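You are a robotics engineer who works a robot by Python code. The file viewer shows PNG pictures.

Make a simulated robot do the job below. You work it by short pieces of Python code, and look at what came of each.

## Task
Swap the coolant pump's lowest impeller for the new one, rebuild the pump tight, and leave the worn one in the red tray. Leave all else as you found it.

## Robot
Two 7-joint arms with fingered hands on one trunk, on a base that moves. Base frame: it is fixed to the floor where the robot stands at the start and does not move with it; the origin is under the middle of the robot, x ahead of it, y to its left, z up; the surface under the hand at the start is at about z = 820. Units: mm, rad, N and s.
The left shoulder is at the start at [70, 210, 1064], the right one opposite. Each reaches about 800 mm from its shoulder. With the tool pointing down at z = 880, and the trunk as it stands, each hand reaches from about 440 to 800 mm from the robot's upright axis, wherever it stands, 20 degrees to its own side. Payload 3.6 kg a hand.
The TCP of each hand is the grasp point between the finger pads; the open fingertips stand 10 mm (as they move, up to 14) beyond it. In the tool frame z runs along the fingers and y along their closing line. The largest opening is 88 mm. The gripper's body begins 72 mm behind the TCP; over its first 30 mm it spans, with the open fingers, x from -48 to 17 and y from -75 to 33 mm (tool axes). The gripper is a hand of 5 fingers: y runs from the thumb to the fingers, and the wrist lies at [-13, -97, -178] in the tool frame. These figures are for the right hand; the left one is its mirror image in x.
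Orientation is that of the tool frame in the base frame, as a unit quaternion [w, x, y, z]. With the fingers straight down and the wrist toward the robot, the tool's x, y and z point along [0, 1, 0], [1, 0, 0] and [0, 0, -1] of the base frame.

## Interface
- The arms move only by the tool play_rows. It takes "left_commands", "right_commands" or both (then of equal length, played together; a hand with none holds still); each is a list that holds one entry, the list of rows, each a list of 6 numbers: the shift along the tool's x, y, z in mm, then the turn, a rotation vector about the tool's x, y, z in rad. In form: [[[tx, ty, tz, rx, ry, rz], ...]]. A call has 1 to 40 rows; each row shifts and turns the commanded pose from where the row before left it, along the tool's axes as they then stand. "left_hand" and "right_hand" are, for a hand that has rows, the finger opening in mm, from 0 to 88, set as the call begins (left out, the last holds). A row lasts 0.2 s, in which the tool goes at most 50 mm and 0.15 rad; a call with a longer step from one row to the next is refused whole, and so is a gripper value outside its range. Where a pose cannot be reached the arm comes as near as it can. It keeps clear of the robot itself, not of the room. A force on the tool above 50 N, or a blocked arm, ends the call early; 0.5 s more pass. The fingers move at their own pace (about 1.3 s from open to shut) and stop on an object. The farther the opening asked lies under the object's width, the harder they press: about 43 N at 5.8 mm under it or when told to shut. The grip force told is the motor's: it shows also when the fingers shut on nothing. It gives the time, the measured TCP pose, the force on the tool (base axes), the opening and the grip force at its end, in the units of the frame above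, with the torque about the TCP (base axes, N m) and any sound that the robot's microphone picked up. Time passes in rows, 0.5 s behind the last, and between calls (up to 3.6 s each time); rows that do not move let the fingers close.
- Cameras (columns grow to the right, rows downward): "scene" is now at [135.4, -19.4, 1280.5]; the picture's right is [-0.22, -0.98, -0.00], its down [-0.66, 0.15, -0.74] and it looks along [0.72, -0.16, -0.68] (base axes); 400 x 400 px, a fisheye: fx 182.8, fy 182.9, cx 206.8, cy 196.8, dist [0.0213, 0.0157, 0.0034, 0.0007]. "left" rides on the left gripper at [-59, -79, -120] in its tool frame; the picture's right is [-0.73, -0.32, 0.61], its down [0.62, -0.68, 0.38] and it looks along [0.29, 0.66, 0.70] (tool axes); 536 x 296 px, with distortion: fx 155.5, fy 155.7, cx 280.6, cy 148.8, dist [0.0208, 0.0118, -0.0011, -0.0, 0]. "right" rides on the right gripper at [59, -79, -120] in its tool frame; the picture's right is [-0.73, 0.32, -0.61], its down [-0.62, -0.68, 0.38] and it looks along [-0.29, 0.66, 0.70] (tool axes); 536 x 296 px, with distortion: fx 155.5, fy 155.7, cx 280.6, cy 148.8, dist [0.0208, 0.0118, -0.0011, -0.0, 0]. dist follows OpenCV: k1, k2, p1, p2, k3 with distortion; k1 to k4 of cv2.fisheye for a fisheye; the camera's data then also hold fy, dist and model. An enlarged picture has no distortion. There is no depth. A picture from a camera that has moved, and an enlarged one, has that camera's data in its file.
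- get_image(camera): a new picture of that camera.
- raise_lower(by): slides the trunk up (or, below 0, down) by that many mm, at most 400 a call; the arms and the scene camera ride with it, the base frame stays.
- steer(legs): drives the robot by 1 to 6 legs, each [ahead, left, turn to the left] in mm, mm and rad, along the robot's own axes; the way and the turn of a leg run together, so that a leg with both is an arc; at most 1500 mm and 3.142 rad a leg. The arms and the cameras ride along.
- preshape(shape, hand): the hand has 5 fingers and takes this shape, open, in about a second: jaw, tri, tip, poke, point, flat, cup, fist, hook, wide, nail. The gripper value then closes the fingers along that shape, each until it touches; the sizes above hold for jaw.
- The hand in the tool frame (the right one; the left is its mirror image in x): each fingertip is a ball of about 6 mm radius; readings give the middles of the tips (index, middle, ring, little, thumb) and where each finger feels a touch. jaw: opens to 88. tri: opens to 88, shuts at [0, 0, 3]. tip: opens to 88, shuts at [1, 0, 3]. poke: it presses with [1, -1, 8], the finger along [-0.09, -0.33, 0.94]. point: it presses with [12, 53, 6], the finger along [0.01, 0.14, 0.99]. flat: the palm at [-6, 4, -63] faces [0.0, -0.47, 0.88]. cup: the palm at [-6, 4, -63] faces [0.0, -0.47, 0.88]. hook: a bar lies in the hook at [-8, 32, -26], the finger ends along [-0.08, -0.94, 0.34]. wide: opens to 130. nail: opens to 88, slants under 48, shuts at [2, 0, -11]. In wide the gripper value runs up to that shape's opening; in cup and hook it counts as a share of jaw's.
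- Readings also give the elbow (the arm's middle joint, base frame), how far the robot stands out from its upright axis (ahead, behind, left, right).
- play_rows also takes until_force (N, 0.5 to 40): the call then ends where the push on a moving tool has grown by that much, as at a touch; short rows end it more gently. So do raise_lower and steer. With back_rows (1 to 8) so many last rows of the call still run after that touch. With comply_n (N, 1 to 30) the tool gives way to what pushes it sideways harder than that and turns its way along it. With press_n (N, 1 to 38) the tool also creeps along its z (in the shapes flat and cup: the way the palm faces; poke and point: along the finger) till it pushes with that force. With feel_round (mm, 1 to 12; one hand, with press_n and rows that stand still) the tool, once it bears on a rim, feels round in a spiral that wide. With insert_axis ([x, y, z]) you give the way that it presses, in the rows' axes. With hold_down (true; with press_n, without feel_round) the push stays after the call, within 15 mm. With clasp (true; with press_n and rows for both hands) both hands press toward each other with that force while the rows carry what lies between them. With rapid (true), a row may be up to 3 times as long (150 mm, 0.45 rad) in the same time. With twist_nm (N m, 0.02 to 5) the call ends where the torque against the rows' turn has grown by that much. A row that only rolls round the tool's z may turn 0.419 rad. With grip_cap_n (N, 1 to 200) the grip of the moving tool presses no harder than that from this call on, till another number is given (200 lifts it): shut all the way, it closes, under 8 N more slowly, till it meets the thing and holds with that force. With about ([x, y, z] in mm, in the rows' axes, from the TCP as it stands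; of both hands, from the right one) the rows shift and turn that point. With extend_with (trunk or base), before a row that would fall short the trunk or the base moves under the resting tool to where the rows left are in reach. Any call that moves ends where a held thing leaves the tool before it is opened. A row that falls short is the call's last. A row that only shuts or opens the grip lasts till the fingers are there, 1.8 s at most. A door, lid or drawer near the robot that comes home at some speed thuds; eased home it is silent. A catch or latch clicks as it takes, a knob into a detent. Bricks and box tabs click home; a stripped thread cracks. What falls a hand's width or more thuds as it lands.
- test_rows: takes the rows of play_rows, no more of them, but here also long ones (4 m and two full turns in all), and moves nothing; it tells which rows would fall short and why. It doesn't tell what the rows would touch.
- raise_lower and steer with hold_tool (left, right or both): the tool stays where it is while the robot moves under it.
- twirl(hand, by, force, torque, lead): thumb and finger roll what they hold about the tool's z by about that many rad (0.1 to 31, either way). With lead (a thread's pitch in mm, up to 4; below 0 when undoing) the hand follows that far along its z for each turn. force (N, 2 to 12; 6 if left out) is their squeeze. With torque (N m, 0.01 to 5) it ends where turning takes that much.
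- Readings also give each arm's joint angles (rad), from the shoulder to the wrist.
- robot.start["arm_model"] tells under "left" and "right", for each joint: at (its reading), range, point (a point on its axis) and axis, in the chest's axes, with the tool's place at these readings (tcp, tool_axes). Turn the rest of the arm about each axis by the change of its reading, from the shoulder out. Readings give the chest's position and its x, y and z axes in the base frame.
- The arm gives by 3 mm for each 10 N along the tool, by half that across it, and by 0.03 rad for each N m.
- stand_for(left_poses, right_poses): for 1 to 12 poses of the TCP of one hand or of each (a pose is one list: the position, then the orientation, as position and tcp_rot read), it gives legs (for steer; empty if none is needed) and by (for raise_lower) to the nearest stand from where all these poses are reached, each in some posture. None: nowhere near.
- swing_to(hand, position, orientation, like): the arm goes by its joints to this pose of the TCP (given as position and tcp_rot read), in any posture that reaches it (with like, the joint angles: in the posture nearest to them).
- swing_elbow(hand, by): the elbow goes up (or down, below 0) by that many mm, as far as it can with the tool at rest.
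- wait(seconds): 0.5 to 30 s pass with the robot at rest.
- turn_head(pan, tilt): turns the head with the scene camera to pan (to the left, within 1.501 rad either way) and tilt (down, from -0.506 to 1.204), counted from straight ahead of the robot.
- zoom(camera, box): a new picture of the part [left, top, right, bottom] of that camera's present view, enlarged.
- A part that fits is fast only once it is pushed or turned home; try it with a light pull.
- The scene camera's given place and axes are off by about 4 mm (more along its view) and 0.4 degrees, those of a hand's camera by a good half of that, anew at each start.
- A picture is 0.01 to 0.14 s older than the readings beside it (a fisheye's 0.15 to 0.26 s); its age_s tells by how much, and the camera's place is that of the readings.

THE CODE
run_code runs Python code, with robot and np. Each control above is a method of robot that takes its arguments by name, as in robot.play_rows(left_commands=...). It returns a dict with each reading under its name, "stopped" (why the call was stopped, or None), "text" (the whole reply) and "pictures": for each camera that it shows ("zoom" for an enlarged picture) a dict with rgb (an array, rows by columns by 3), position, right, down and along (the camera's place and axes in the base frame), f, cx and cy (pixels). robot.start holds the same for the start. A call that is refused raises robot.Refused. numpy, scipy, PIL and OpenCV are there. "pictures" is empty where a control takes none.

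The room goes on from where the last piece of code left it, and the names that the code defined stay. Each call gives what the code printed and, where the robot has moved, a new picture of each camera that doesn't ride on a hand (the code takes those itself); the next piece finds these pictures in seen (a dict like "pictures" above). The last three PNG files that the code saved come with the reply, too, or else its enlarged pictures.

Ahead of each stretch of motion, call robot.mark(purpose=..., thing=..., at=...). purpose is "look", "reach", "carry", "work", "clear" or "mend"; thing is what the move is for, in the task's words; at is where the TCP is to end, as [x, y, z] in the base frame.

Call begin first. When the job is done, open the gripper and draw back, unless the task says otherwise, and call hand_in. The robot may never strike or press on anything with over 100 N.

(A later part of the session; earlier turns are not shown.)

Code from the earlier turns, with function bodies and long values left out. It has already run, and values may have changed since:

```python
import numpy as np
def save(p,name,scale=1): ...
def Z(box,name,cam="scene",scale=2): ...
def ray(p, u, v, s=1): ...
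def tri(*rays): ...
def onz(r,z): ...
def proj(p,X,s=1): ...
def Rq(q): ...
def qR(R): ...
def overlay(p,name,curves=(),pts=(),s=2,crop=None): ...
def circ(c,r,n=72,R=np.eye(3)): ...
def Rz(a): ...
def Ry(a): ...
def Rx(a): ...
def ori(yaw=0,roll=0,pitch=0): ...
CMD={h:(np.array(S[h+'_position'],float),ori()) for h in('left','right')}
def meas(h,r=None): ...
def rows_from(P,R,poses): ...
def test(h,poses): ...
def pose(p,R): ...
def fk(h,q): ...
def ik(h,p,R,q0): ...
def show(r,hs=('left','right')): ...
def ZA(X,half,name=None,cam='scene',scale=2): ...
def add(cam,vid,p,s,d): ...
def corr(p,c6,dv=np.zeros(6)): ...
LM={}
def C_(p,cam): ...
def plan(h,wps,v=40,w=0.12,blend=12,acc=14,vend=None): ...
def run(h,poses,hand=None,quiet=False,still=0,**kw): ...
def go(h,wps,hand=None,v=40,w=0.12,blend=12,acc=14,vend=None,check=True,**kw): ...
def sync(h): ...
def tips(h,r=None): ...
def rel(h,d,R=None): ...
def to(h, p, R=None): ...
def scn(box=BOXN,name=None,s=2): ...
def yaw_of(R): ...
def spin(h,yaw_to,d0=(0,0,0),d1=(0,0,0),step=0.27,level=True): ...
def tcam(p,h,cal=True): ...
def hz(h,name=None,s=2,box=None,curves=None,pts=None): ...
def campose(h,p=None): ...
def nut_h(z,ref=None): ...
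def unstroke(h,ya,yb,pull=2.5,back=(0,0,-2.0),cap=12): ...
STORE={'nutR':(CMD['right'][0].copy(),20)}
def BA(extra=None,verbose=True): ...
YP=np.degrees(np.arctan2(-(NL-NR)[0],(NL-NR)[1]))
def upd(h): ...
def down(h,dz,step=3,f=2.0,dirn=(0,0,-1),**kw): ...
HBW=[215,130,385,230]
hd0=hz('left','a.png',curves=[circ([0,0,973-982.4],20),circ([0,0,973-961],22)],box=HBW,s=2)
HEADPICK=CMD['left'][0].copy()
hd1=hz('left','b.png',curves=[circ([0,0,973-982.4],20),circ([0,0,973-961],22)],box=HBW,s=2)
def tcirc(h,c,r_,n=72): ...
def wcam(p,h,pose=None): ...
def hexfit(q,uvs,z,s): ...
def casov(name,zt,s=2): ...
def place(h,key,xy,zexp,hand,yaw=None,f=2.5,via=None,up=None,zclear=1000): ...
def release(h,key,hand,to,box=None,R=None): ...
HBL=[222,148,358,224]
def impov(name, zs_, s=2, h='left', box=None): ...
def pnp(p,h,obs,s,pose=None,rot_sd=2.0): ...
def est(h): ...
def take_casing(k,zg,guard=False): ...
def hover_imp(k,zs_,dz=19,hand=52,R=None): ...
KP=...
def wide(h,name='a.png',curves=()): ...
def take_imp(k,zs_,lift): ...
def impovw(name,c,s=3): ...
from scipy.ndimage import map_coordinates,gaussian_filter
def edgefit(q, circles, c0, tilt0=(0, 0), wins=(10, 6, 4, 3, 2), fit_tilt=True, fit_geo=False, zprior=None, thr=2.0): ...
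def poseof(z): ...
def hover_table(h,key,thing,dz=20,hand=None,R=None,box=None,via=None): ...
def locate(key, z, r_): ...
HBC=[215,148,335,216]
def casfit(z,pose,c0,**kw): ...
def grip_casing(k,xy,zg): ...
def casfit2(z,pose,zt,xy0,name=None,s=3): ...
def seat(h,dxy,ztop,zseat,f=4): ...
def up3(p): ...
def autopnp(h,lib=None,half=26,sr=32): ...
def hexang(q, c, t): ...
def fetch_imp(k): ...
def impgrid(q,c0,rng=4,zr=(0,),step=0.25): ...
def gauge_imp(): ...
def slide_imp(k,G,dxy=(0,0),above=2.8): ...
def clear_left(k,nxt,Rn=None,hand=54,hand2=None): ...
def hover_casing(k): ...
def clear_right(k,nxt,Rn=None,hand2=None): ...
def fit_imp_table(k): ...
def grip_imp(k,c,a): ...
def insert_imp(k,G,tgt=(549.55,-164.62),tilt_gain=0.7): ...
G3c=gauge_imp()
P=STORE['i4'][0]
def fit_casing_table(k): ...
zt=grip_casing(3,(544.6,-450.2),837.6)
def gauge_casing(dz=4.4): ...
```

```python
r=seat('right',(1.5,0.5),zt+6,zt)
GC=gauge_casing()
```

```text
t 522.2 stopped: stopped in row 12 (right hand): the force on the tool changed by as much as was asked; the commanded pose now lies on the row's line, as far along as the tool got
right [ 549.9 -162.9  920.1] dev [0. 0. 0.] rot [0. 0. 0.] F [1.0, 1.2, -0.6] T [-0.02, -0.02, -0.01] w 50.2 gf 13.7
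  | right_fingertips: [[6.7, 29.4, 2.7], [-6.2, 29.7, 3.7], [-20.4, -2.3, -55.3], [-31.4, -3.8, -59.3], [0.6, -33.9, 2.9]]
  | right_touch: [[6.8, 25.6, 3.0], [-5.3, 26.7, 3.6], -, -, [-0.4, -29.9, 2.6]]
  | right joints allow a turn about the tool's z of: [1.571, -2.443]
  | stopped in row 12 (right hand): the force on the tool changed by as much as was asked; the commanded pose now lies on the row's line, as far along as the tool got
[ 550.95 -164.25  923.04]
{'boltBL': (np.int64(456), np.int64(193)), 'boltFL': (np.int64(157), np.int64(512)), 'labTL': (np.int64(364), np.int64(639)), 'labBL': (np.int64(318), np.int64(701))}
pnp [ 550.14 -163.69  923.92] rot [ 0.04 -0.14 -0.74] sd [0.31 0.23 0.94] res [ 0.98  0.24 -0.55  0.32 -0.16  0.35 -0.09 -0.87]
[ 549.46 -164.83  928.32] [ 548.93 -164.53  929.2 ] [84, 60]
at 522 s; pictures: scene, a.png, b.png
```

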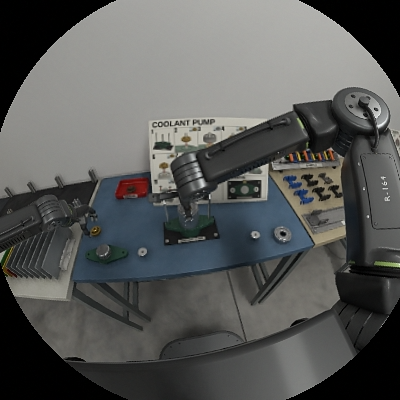

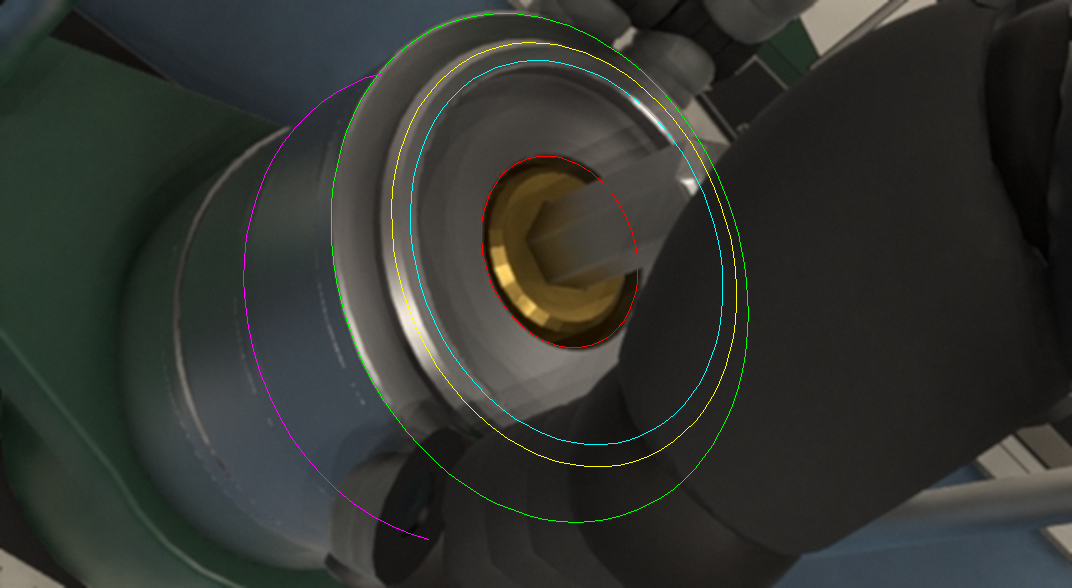

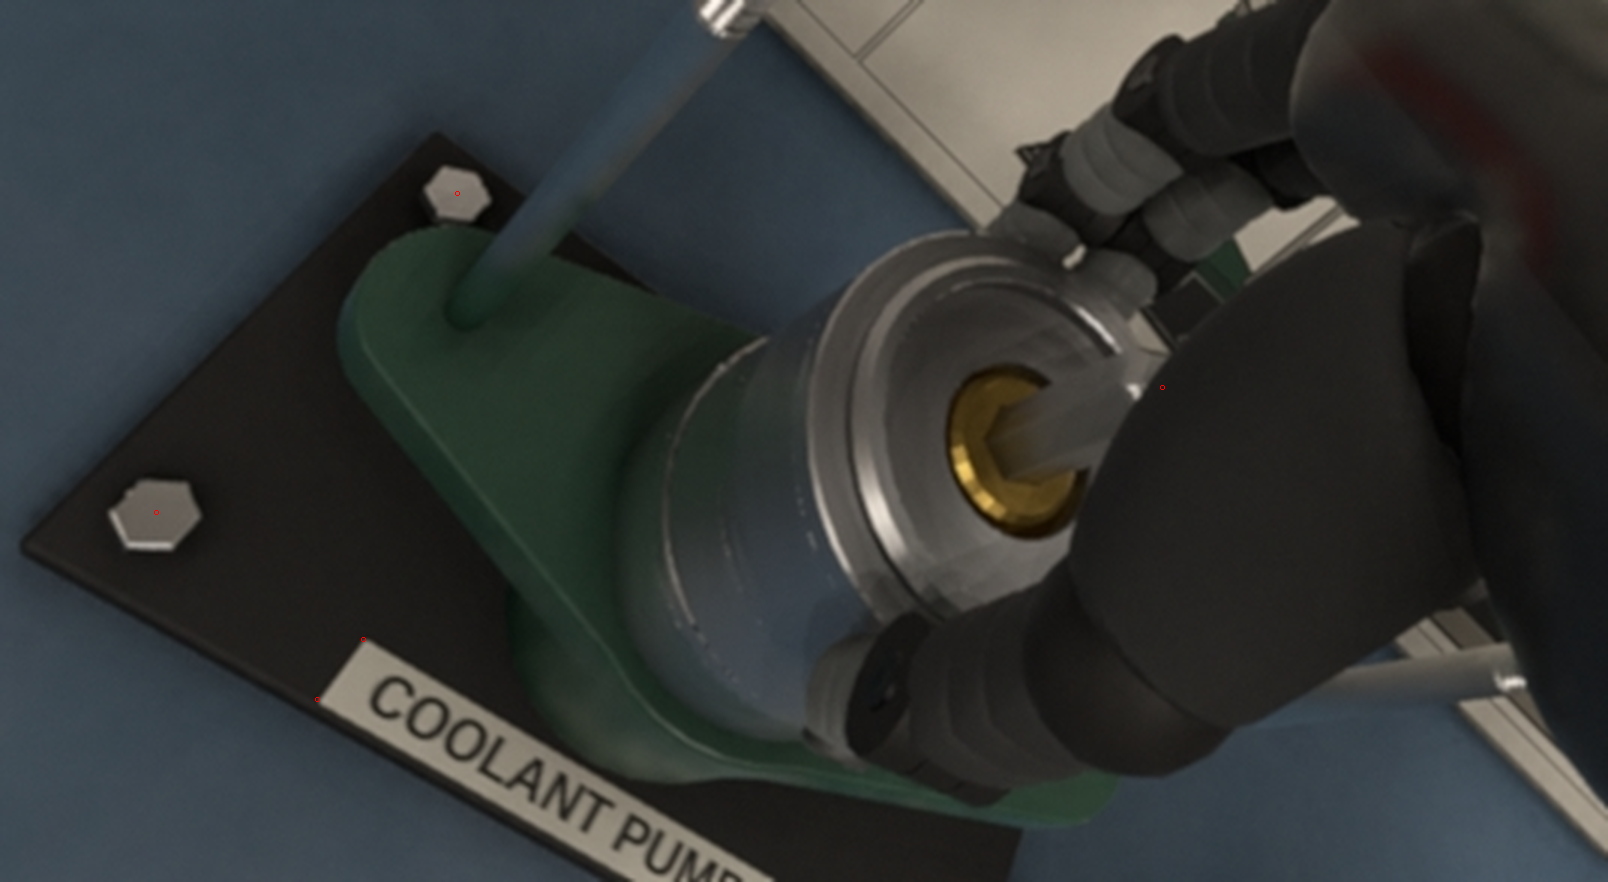

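```python
P=STORE['c4'][0]
sc=clear_right(3,(P[0],P[1],858))
c,a=fit_imp_table(4)
```

```text
[596.6  158.58 835.07] 7.805687174592577 [150, 147, 142] hex -2.5 [597.34 161.1  854.44] [598.   162.56 854.95]
at 528 s; pictures: scene, b.png, a.png
```

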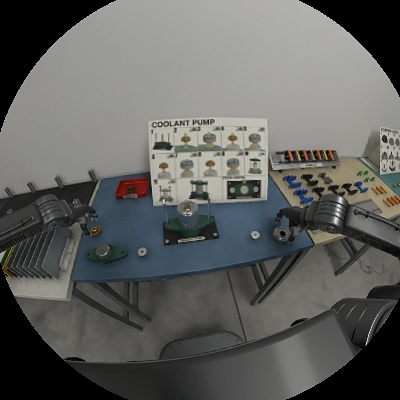

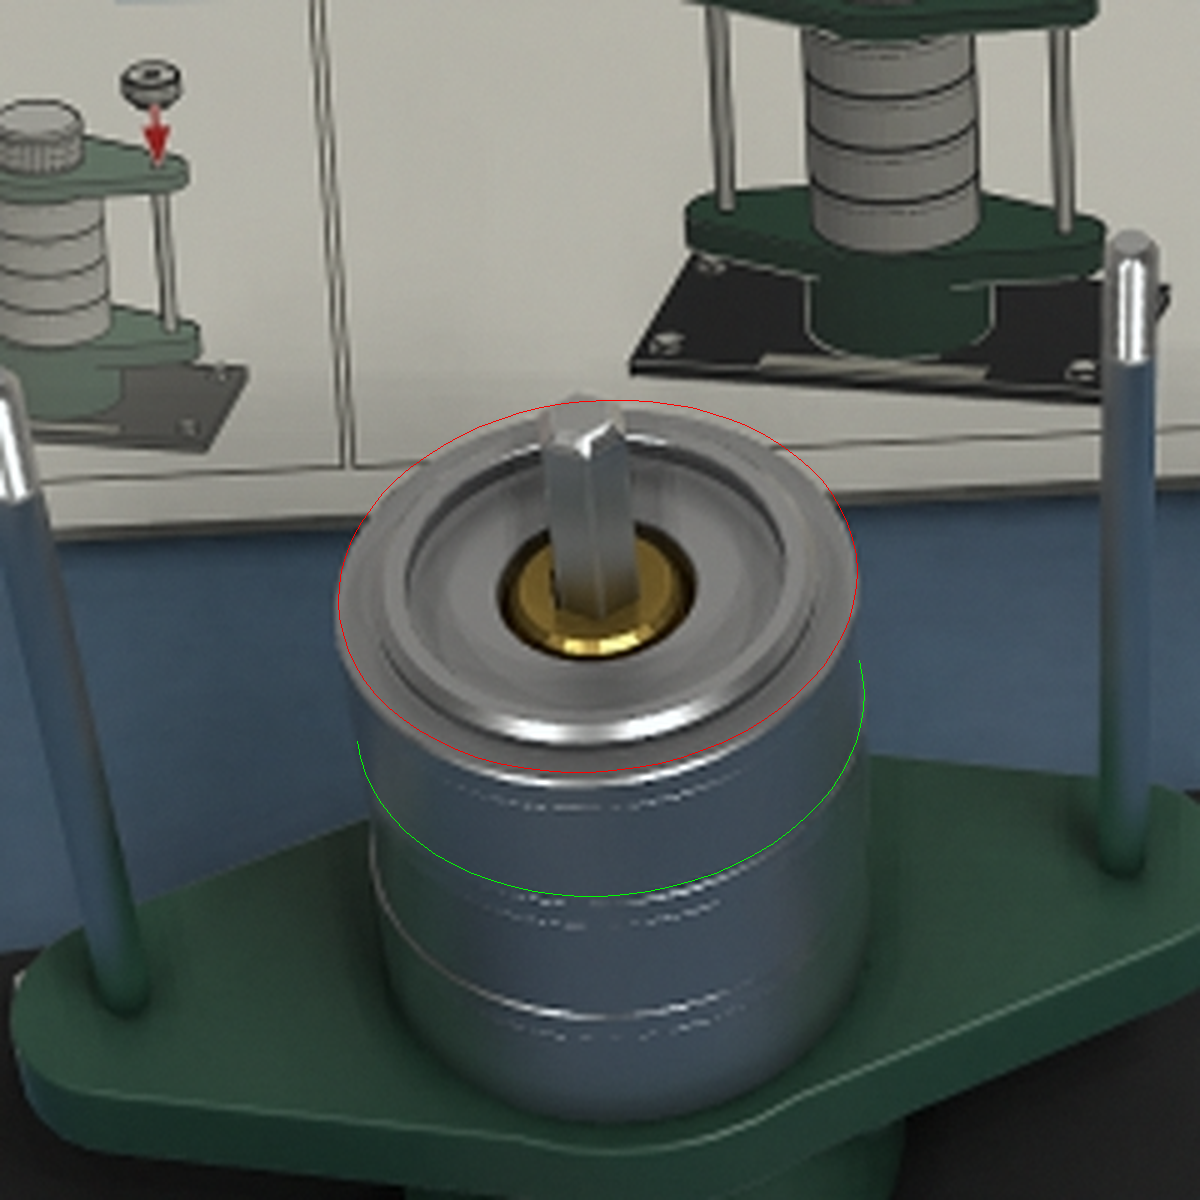

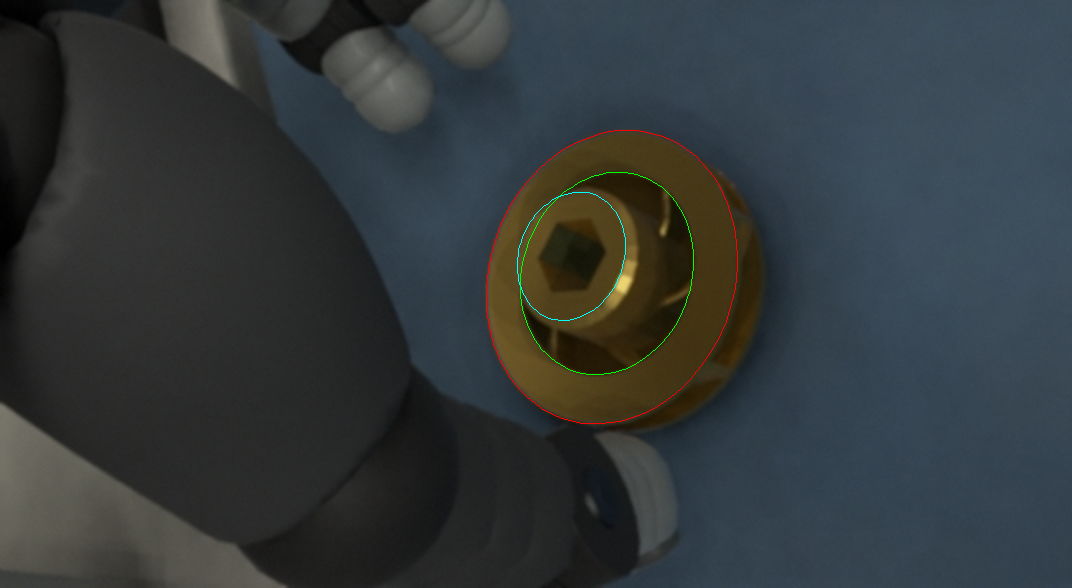

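```python
r=grip_imp(4,(596.8,158.8,833.2),a)
G4=gauge_imp()
```

```text
[0.04, -0.09, 0.1] [[-6.0, 18.1, 3.6], [6.7, 18.2, 3.4], None, None, [-0.4, -19.7, 1.9]] 34.1
{'tipR': (np.int64(1106), np.int64(151)), 'boltBR': (np.int64(1320), np.int64(299)), 'labTR': (np.int64(1417), np.int64(700)), 'labBR': (np.int64(1459), np.int64(756))}
pnp [ 549.82 -163.81  970.66] rot [-1.96  2.27  0.36] sd [0.42 0.17 0.71] res [-1.05 -0.16  0.95  1.65  0.27 -0.18  0.55 -0.94]
shroud [ 549.51 -164.67  971.81] tilt [-0.42 -0.09] hex -1.5 bottom [ 549.53 -164.75  960.81] [105, 119, 148]
at 535 s; pictures: scene, b.png
```

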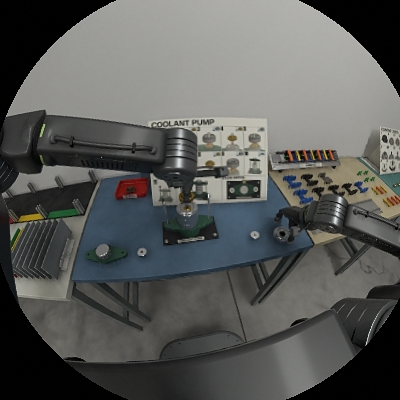

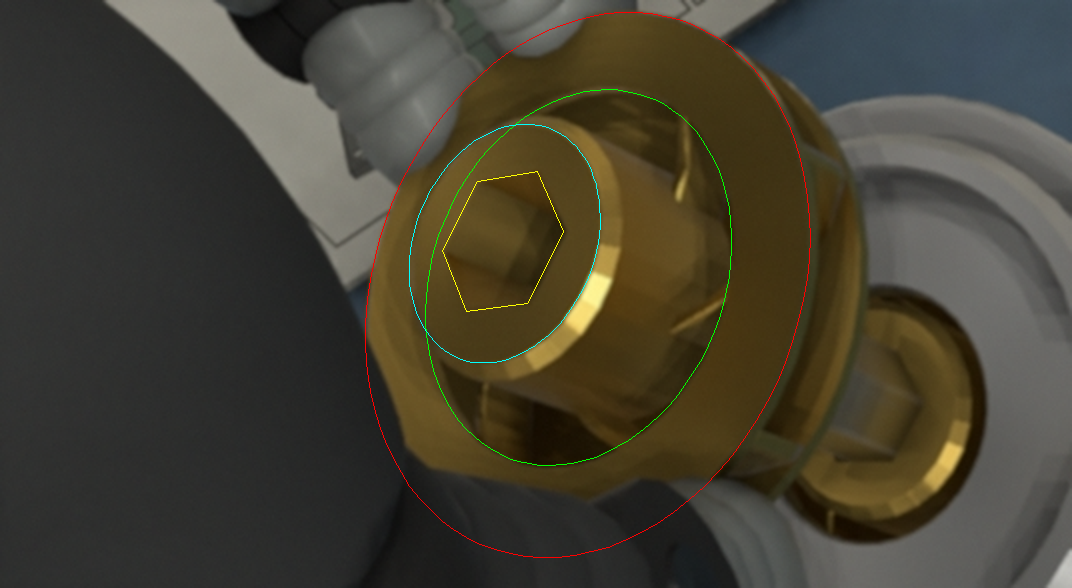

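```python
r=insert_imp(4,G4)
G4c=gauge_imp()
```

```text
{'boltBR': (np.int64(1300), np.int64(266)), 'labTR': (np.int64(1403), np.int64(683)), 'labBR': (np.int64(1448), np.int64(742)), 'boltFR': (np.int64(1594), np.int64(569))}
pnp [ 550.41 -163.18  952.19] rot [ 0.17  0.08 -0.43] sd [0.36 0.29 1.09] res [ 0.27  0.22 -0.41  0.3  -0.29 -0.51  0.47  0.07]
shroud [ 549.91 -164.2   953.49] tilt [-0.44 -0.18] hex -1.0 bottom [ 549.94 -164.29  942.49] [104, 124, 146]
at 537 s; pictures: scene, b.png
```

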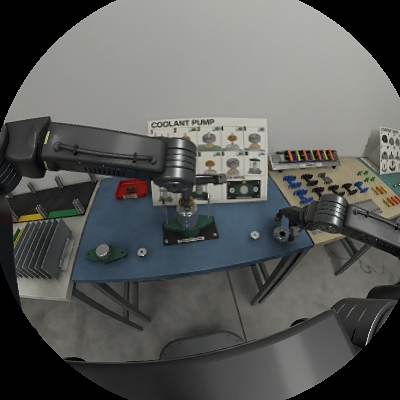

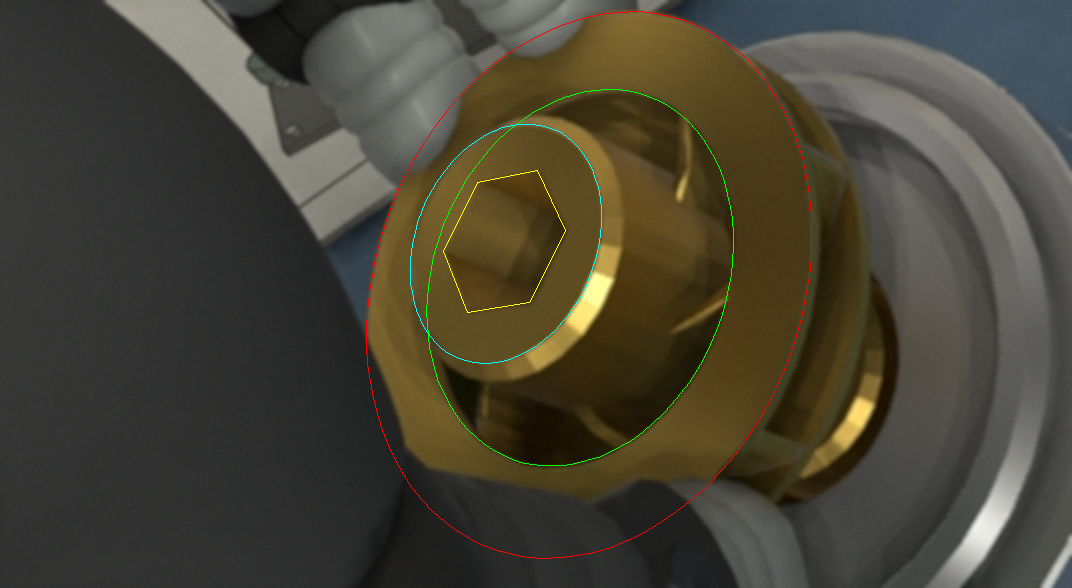

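```python
r=slide_imp(4,G4c,(-0.1,-0.2),above=2.5)
if not r['stopped'] or CMD['left'][0][2]<945:
    P=STORE['head'][0]
    o=clear_left(4,(P[0],P[1],P[2]+26),Rn=ori(YP),hand2=62)
    c=fit_casing_table(4)
```

```text
t 538.6 stopped: None
left [ 550.  -164.5  941.9] dev [-0.62  0.47 -2.66] rot [-0.1  0.2  0.1] F [-0.6, 0.5, -0.4] T [0.01, -0.01, 0.03] w 31.7 gf 9.9
  | left_fingertips: [[-7.7, 20.4, 3.0], [6.9, 21.0, 2.8], [22.4, -4.3, -55.0], [31.0, -5.0, -58.6], [0.4, -23.9, 2.3]]
  | left_touch: [[-7.0, 18.0, 2.4], [6.0, 18.2, 2.4], -, -, [-0.7, -20.5, 1.6]]
  | left joints allow a turn about the tool's z of: [2.443, -1.047]
[ 550.62 -164.97  944.56] [ 550.21 -164.44  943.73]
[ 456.47 -441.24  842.4 ] [ 456.11 -440.97  843.19] [84, 92] [ 455.76 -440.2   837.65] [ 455.64 -440.19  857.22] [ 455.69 -439.93  856.55]
at 544 s; pictures: scene, b.png, a.png
```

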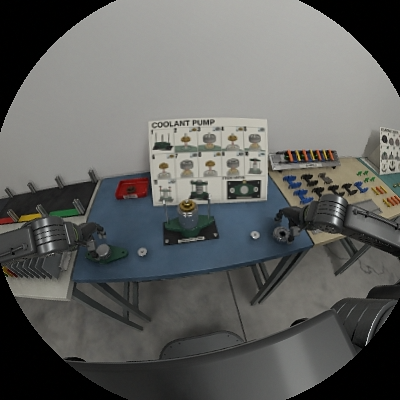

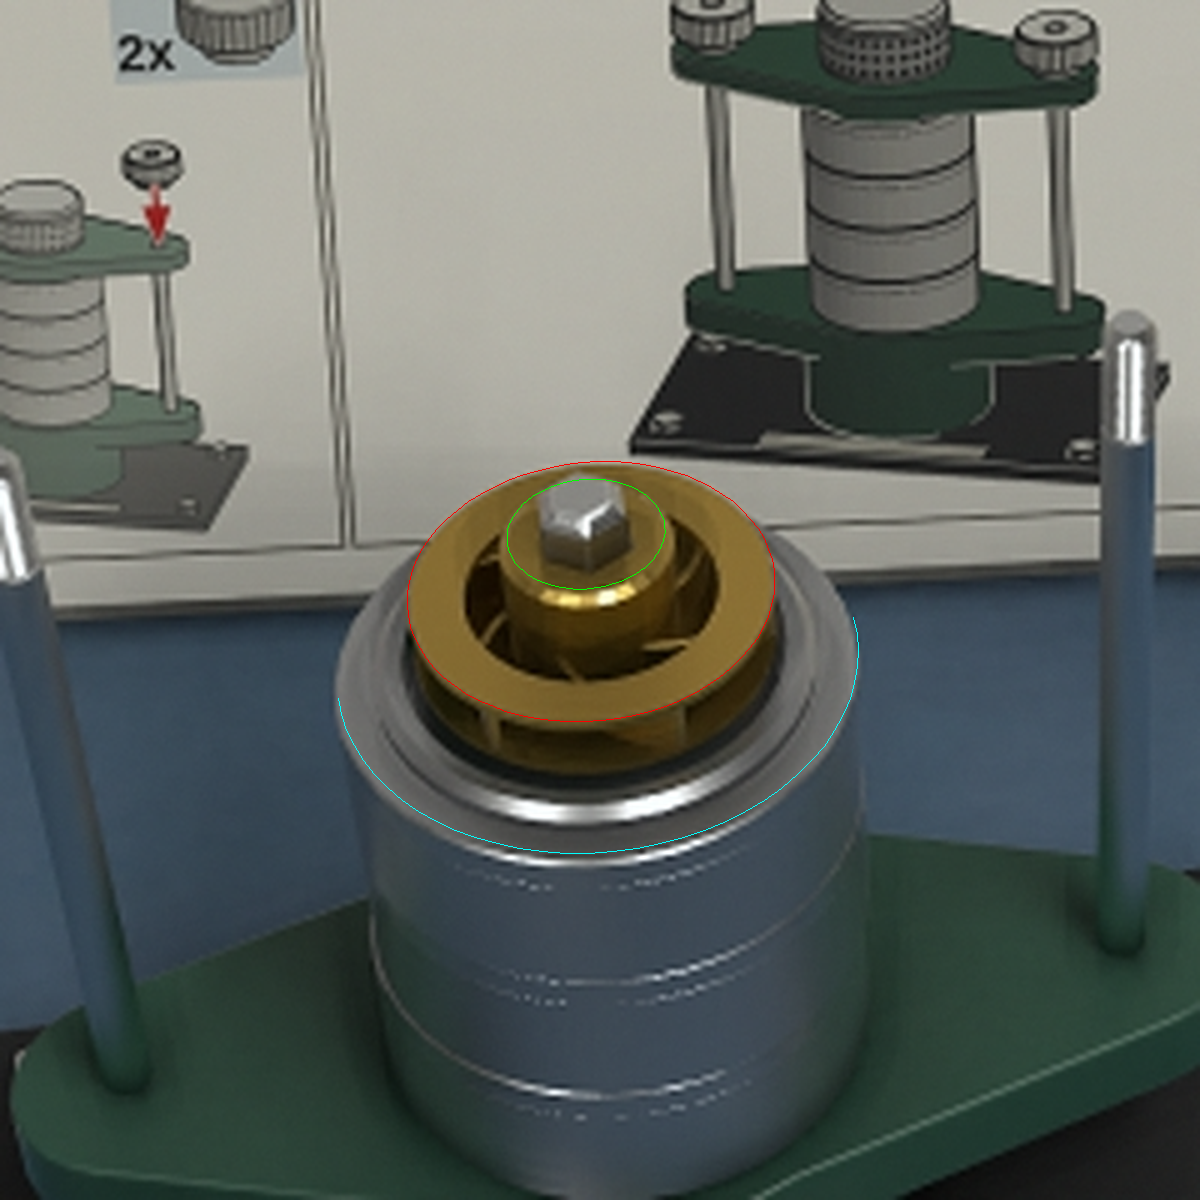

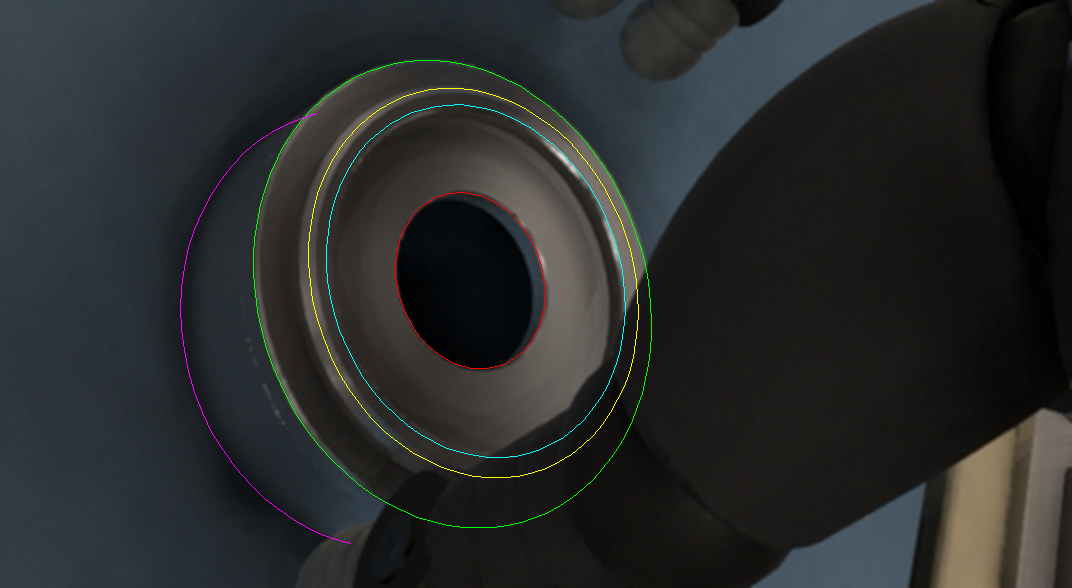

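```python
robot.mark(purpose="reach",thing="casing 4",at=[456.4,-441.1,837.6])
zt=grip_casing(4,(456.4,-441.1),837.6); print(zt)
GC=gauge_casing()
```

```text
[[7.4, 26.7, 4.1], [-6.9, 25.4, 3.0], None, None, [-1.1, -30.4, 3.6]] [0.04, 0.05, 0.1] 52.0
[-0.03 -0.14  0.8 ] [ 549.49 -164.63  968.46] [0.1, -0.3, -0.4]
944.2
{'boltBL': (np.int64(395), np.int64(281)), 'labTL': (np.int64(307), np.int64(674)), 'labBL': (np.int64(267), np.int64(727))}
pnp [ 549.86 -163.87  969.65] rot [ 0.09 -0.08 -0.6 ] sd [0.43 0.34 1.37] res [ 0.57  0.06 -0.05  0.29 -0.43 -0.35]
[ 548.88 -164.46  974.05] [ 548.87 -164.5   974.06] [84, 60]
at 551 s; pictures: scene, a.png, b.png
```

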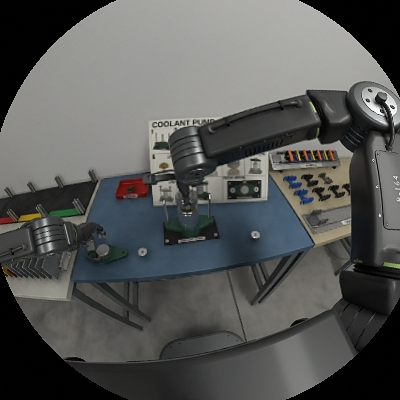

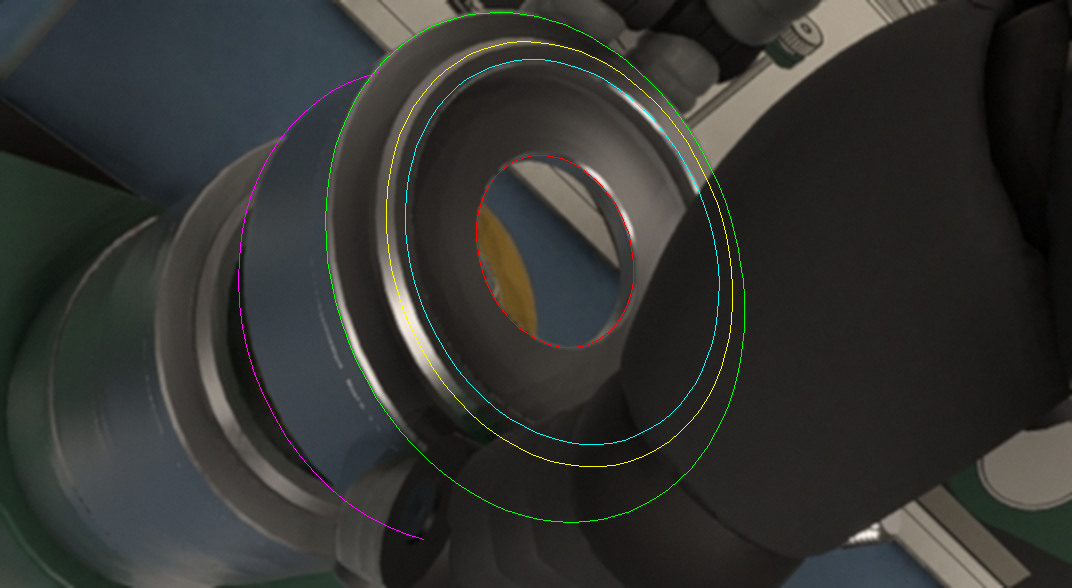

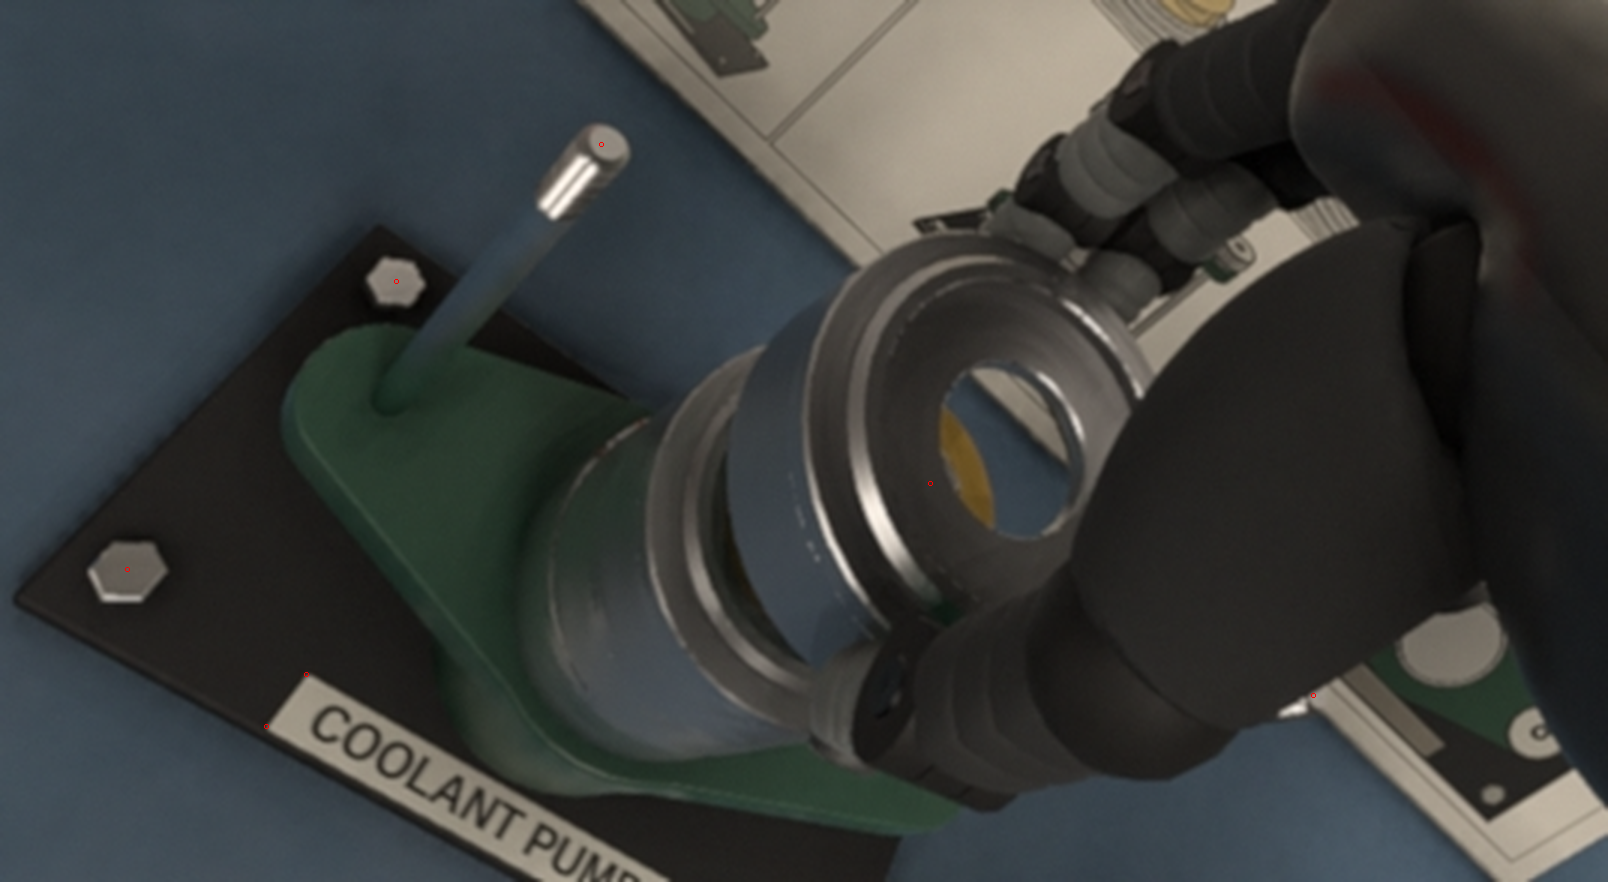

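```python
r=seat('right',(0.5,-0.1),zt+6,zt)
GC=gauge_casing()
```

```text
t 554.2 stopped: stopped in row 12 (right hand): the force on the tool changed by as much as was asked; the commanded pose now lies on the row's line, as far along as the tool got
right [ 550.8 -163.8  941. ] dev [0. 0. 0.] rot [0. 0. 0.] F [0.0, -0.4, 0.4] T [-0.03, -0.05, 0.02] w 50.7 gf 13.9
  | right_fingertips: [[7.9, 29.2, 3.8], [-6.2, 30.7, 2.6], [-20.7, -4.5, -55.8], [-31.1, -5.6, -60.2], [-0.3, -34.2, 3.8]]
  | right_touch: [[6.7, 26.4, 3.9], [-6.3, 25.6, 2.6], -, -, [-0.3, -30.5, 2.3]]
  | right joints allow a turn about the tool's z of: [1.396, -2.443]
  | stopped in row 12 (right hand): the force on the tool changed by as much as was asked; the commanded pose now lies on the row's line, as far along as the tool got
[ 549.99 -164.73  943.99]
{'boltBL': (np.int64(423), np.int64(234)), 'boltFL': (np.int64(136), np.int64(538)), 'labTL': (np.int64(332), np.int64(655)), 'labBL': (np.int64(289), np.int64(712))}
pnp [ 550.04 -164.68  944.04] rot [ 0.12 -0.17 -0.67] sd [0.35 0.27 1.07] res [ 0.61 -0.18  0.4   0.34 -0.28  0.16 -0.66 -0.35]
[ 549.12 -164.95  948.44] [ 548.75 -164.71  949.05] [84, 60]
at 554 s; pictures: scene, a.png, b.png
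```

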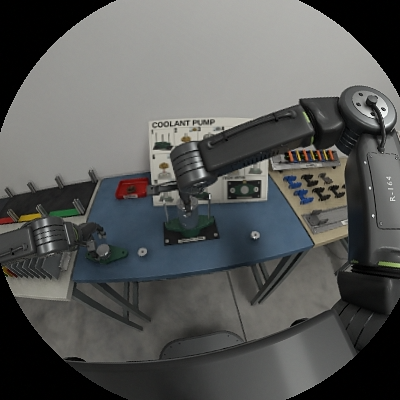

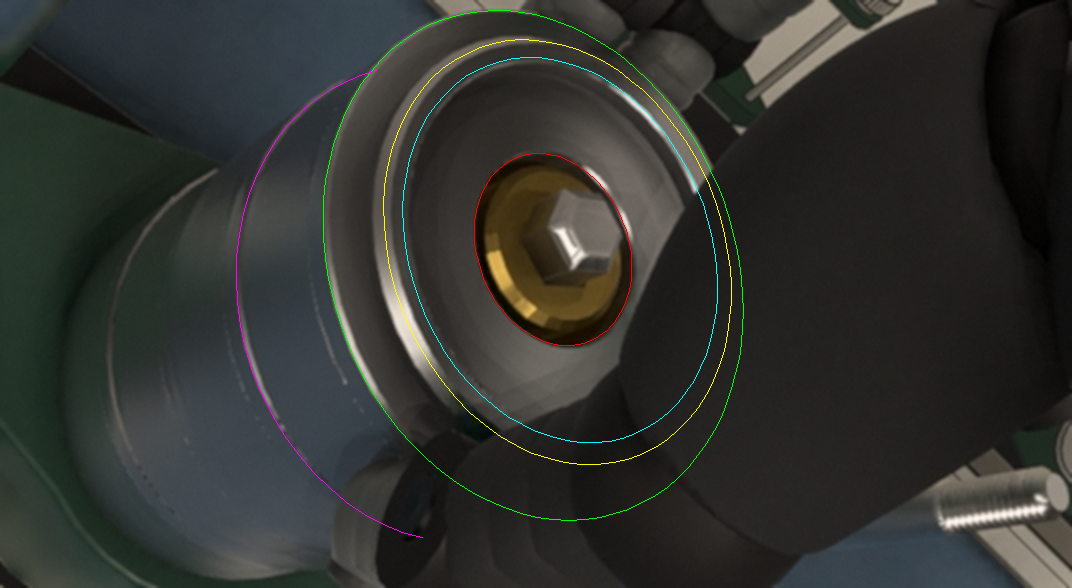

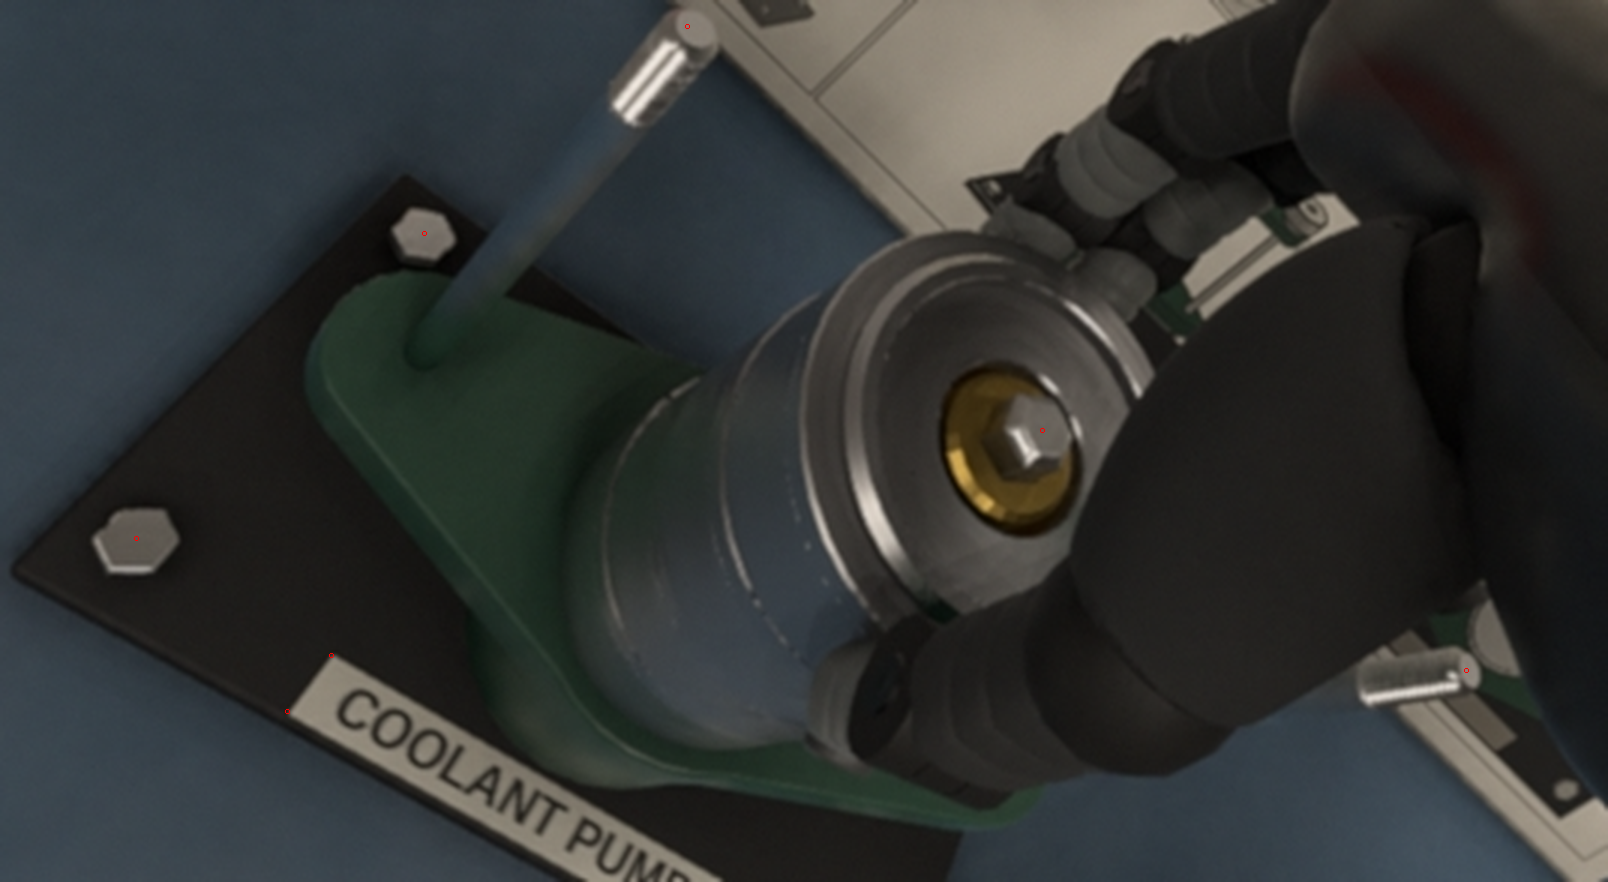

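```python
P=STORE['nutR'][0]
sc=clear_right(4,(P[0],P[1],P[2]+24),Rn=ori(20))
z=hz('left',None,box=HBW); save(z,'a.png',2)
print(type(hd0), type(hd1), HEADPICK, CMD['left'][0], est('left'))
```

```text
<class 'dict'> <class 'dict'> [ 550.08 -164.5   972.94] [499.85 105.38 872.14] [501.21 106.91 871.84]
at 559 s; pictures: scene, b.png, a.png
```

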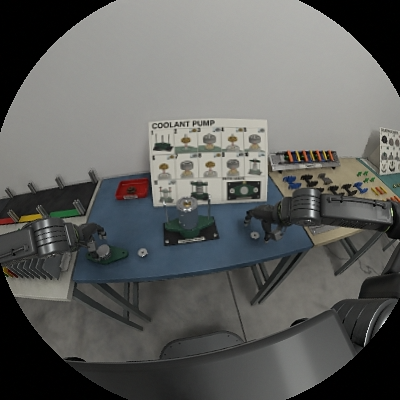

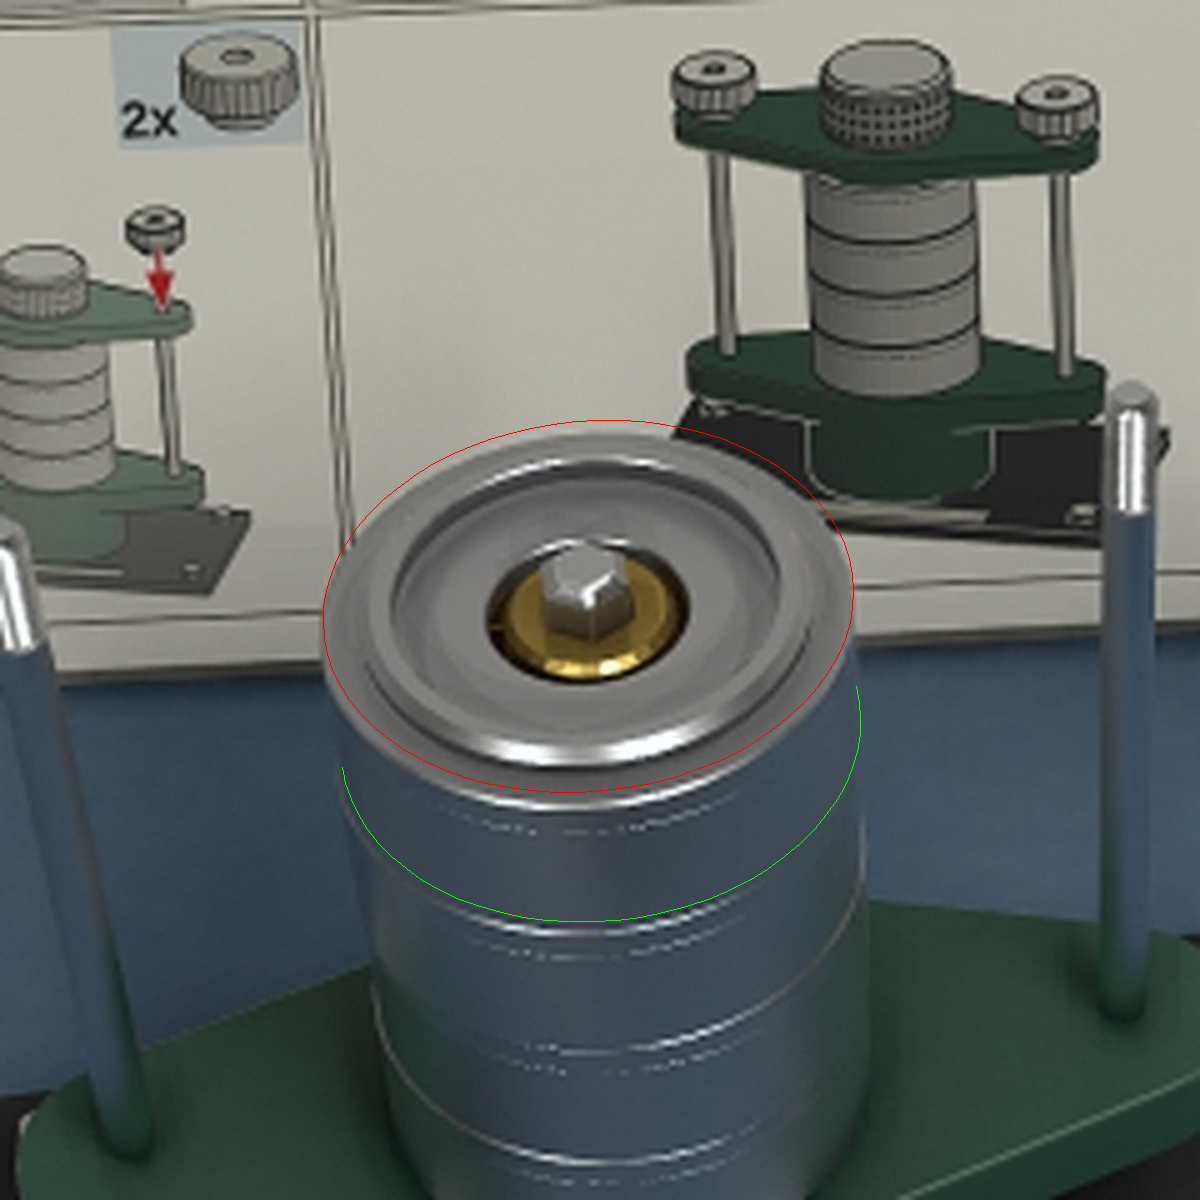

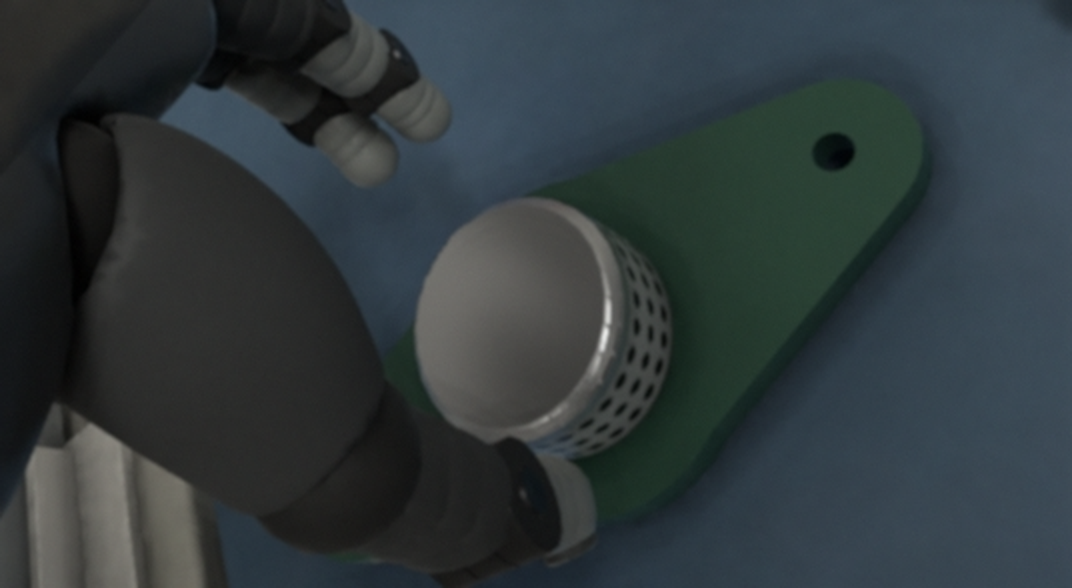

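```python
def headfit(q,c0,ang0,name=None,s=2,zsd=0.5,tilt=False):
    # c0: strainer top centre guess; ang0: direction (deg) of the visible rod hole; returns centre, hole, angle
    img=gaussian_filter(np.asarray(q['rgb'],float),(1,1,0)); gy,gx=np.gradient(img,axis=(0,1)); G=np.minimum(np.sqrt((gx**2+gy**2).sum(-1)),8)
    def grid(base,c,rng):
        d=np.arange(-rng,rng+0.01,0.25); D=np.array([[a,b,0] for a in d for b in d])
        uv=proj(q,(np.array(c)+D)[:,None]+base[None]); sc=map_coordinates(G,[uv[...,1],uv[...,0]],order=1,mode='nearest').mean(1)
        return np.array(c)+D[sc.argmax()]
    t=np.linspace(0,2*np.pi,60,endpoint=False); ring=lambda r_:np.stack([r_*np.cos(t),r_*np.sin(t),0*t],1)
    c=grid(ring(20.3),c0,4)
    h0=c+np.array([60*np.cos(np.radians(ang0)),60*np.sin(np.radians(ang0)),-21.4]); h=grid(ring(3.9),h0,5)
    if name: overlay(q,name,[circ(c,20.3),circ(c-[0,0,1.5],22),circ(c-[0,0,21.4],22),circ(h,3.9)],s=s)
    d=h-c; return c,h,np.degrees(np.arctan2(d[1],d[0]))+90,np.hypot(*d[:2])
pose=(CMD['left'][0],meas('left')[1]); q=wcam(z,'left',pose)
print(headfit(q,[499.6,105.1,855.8],YP-90,'a.png'))
q0=wcam(hd0,'left',(HEADPICK,ori(YP))); print(headfit(q0,[549.8,-164.5,982.4],YP-90,'b.png'))
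q1=wcam(hd1,'left',(HEADPICK,ori(YP))); print(headfit(q1,[549.8,-164.5,982.4],YP-90,'c.png'))
```

```text
(array([500.85, 106.1 , 855.8 ]), array([496.23,  45.65, 834.4 ]), np.float64(-4.368034435208145), np.float64(60.62936924050291))
(array([ 548.55, -166.25,  982.4 ]), array([ 550.18, -224.45,  961.  ]), np.float64(1.6064287942147502), np.float64(58.226149393526185))
(array([ 548.8 , -166.25,  982.4 ]), array([ 545.93, -223.2 ,  961.  ]), np.float64(-2.8825117138789693), np.float64(57.025416343983714))
at 559 s; pictures: a.png, b.png, c.png
```

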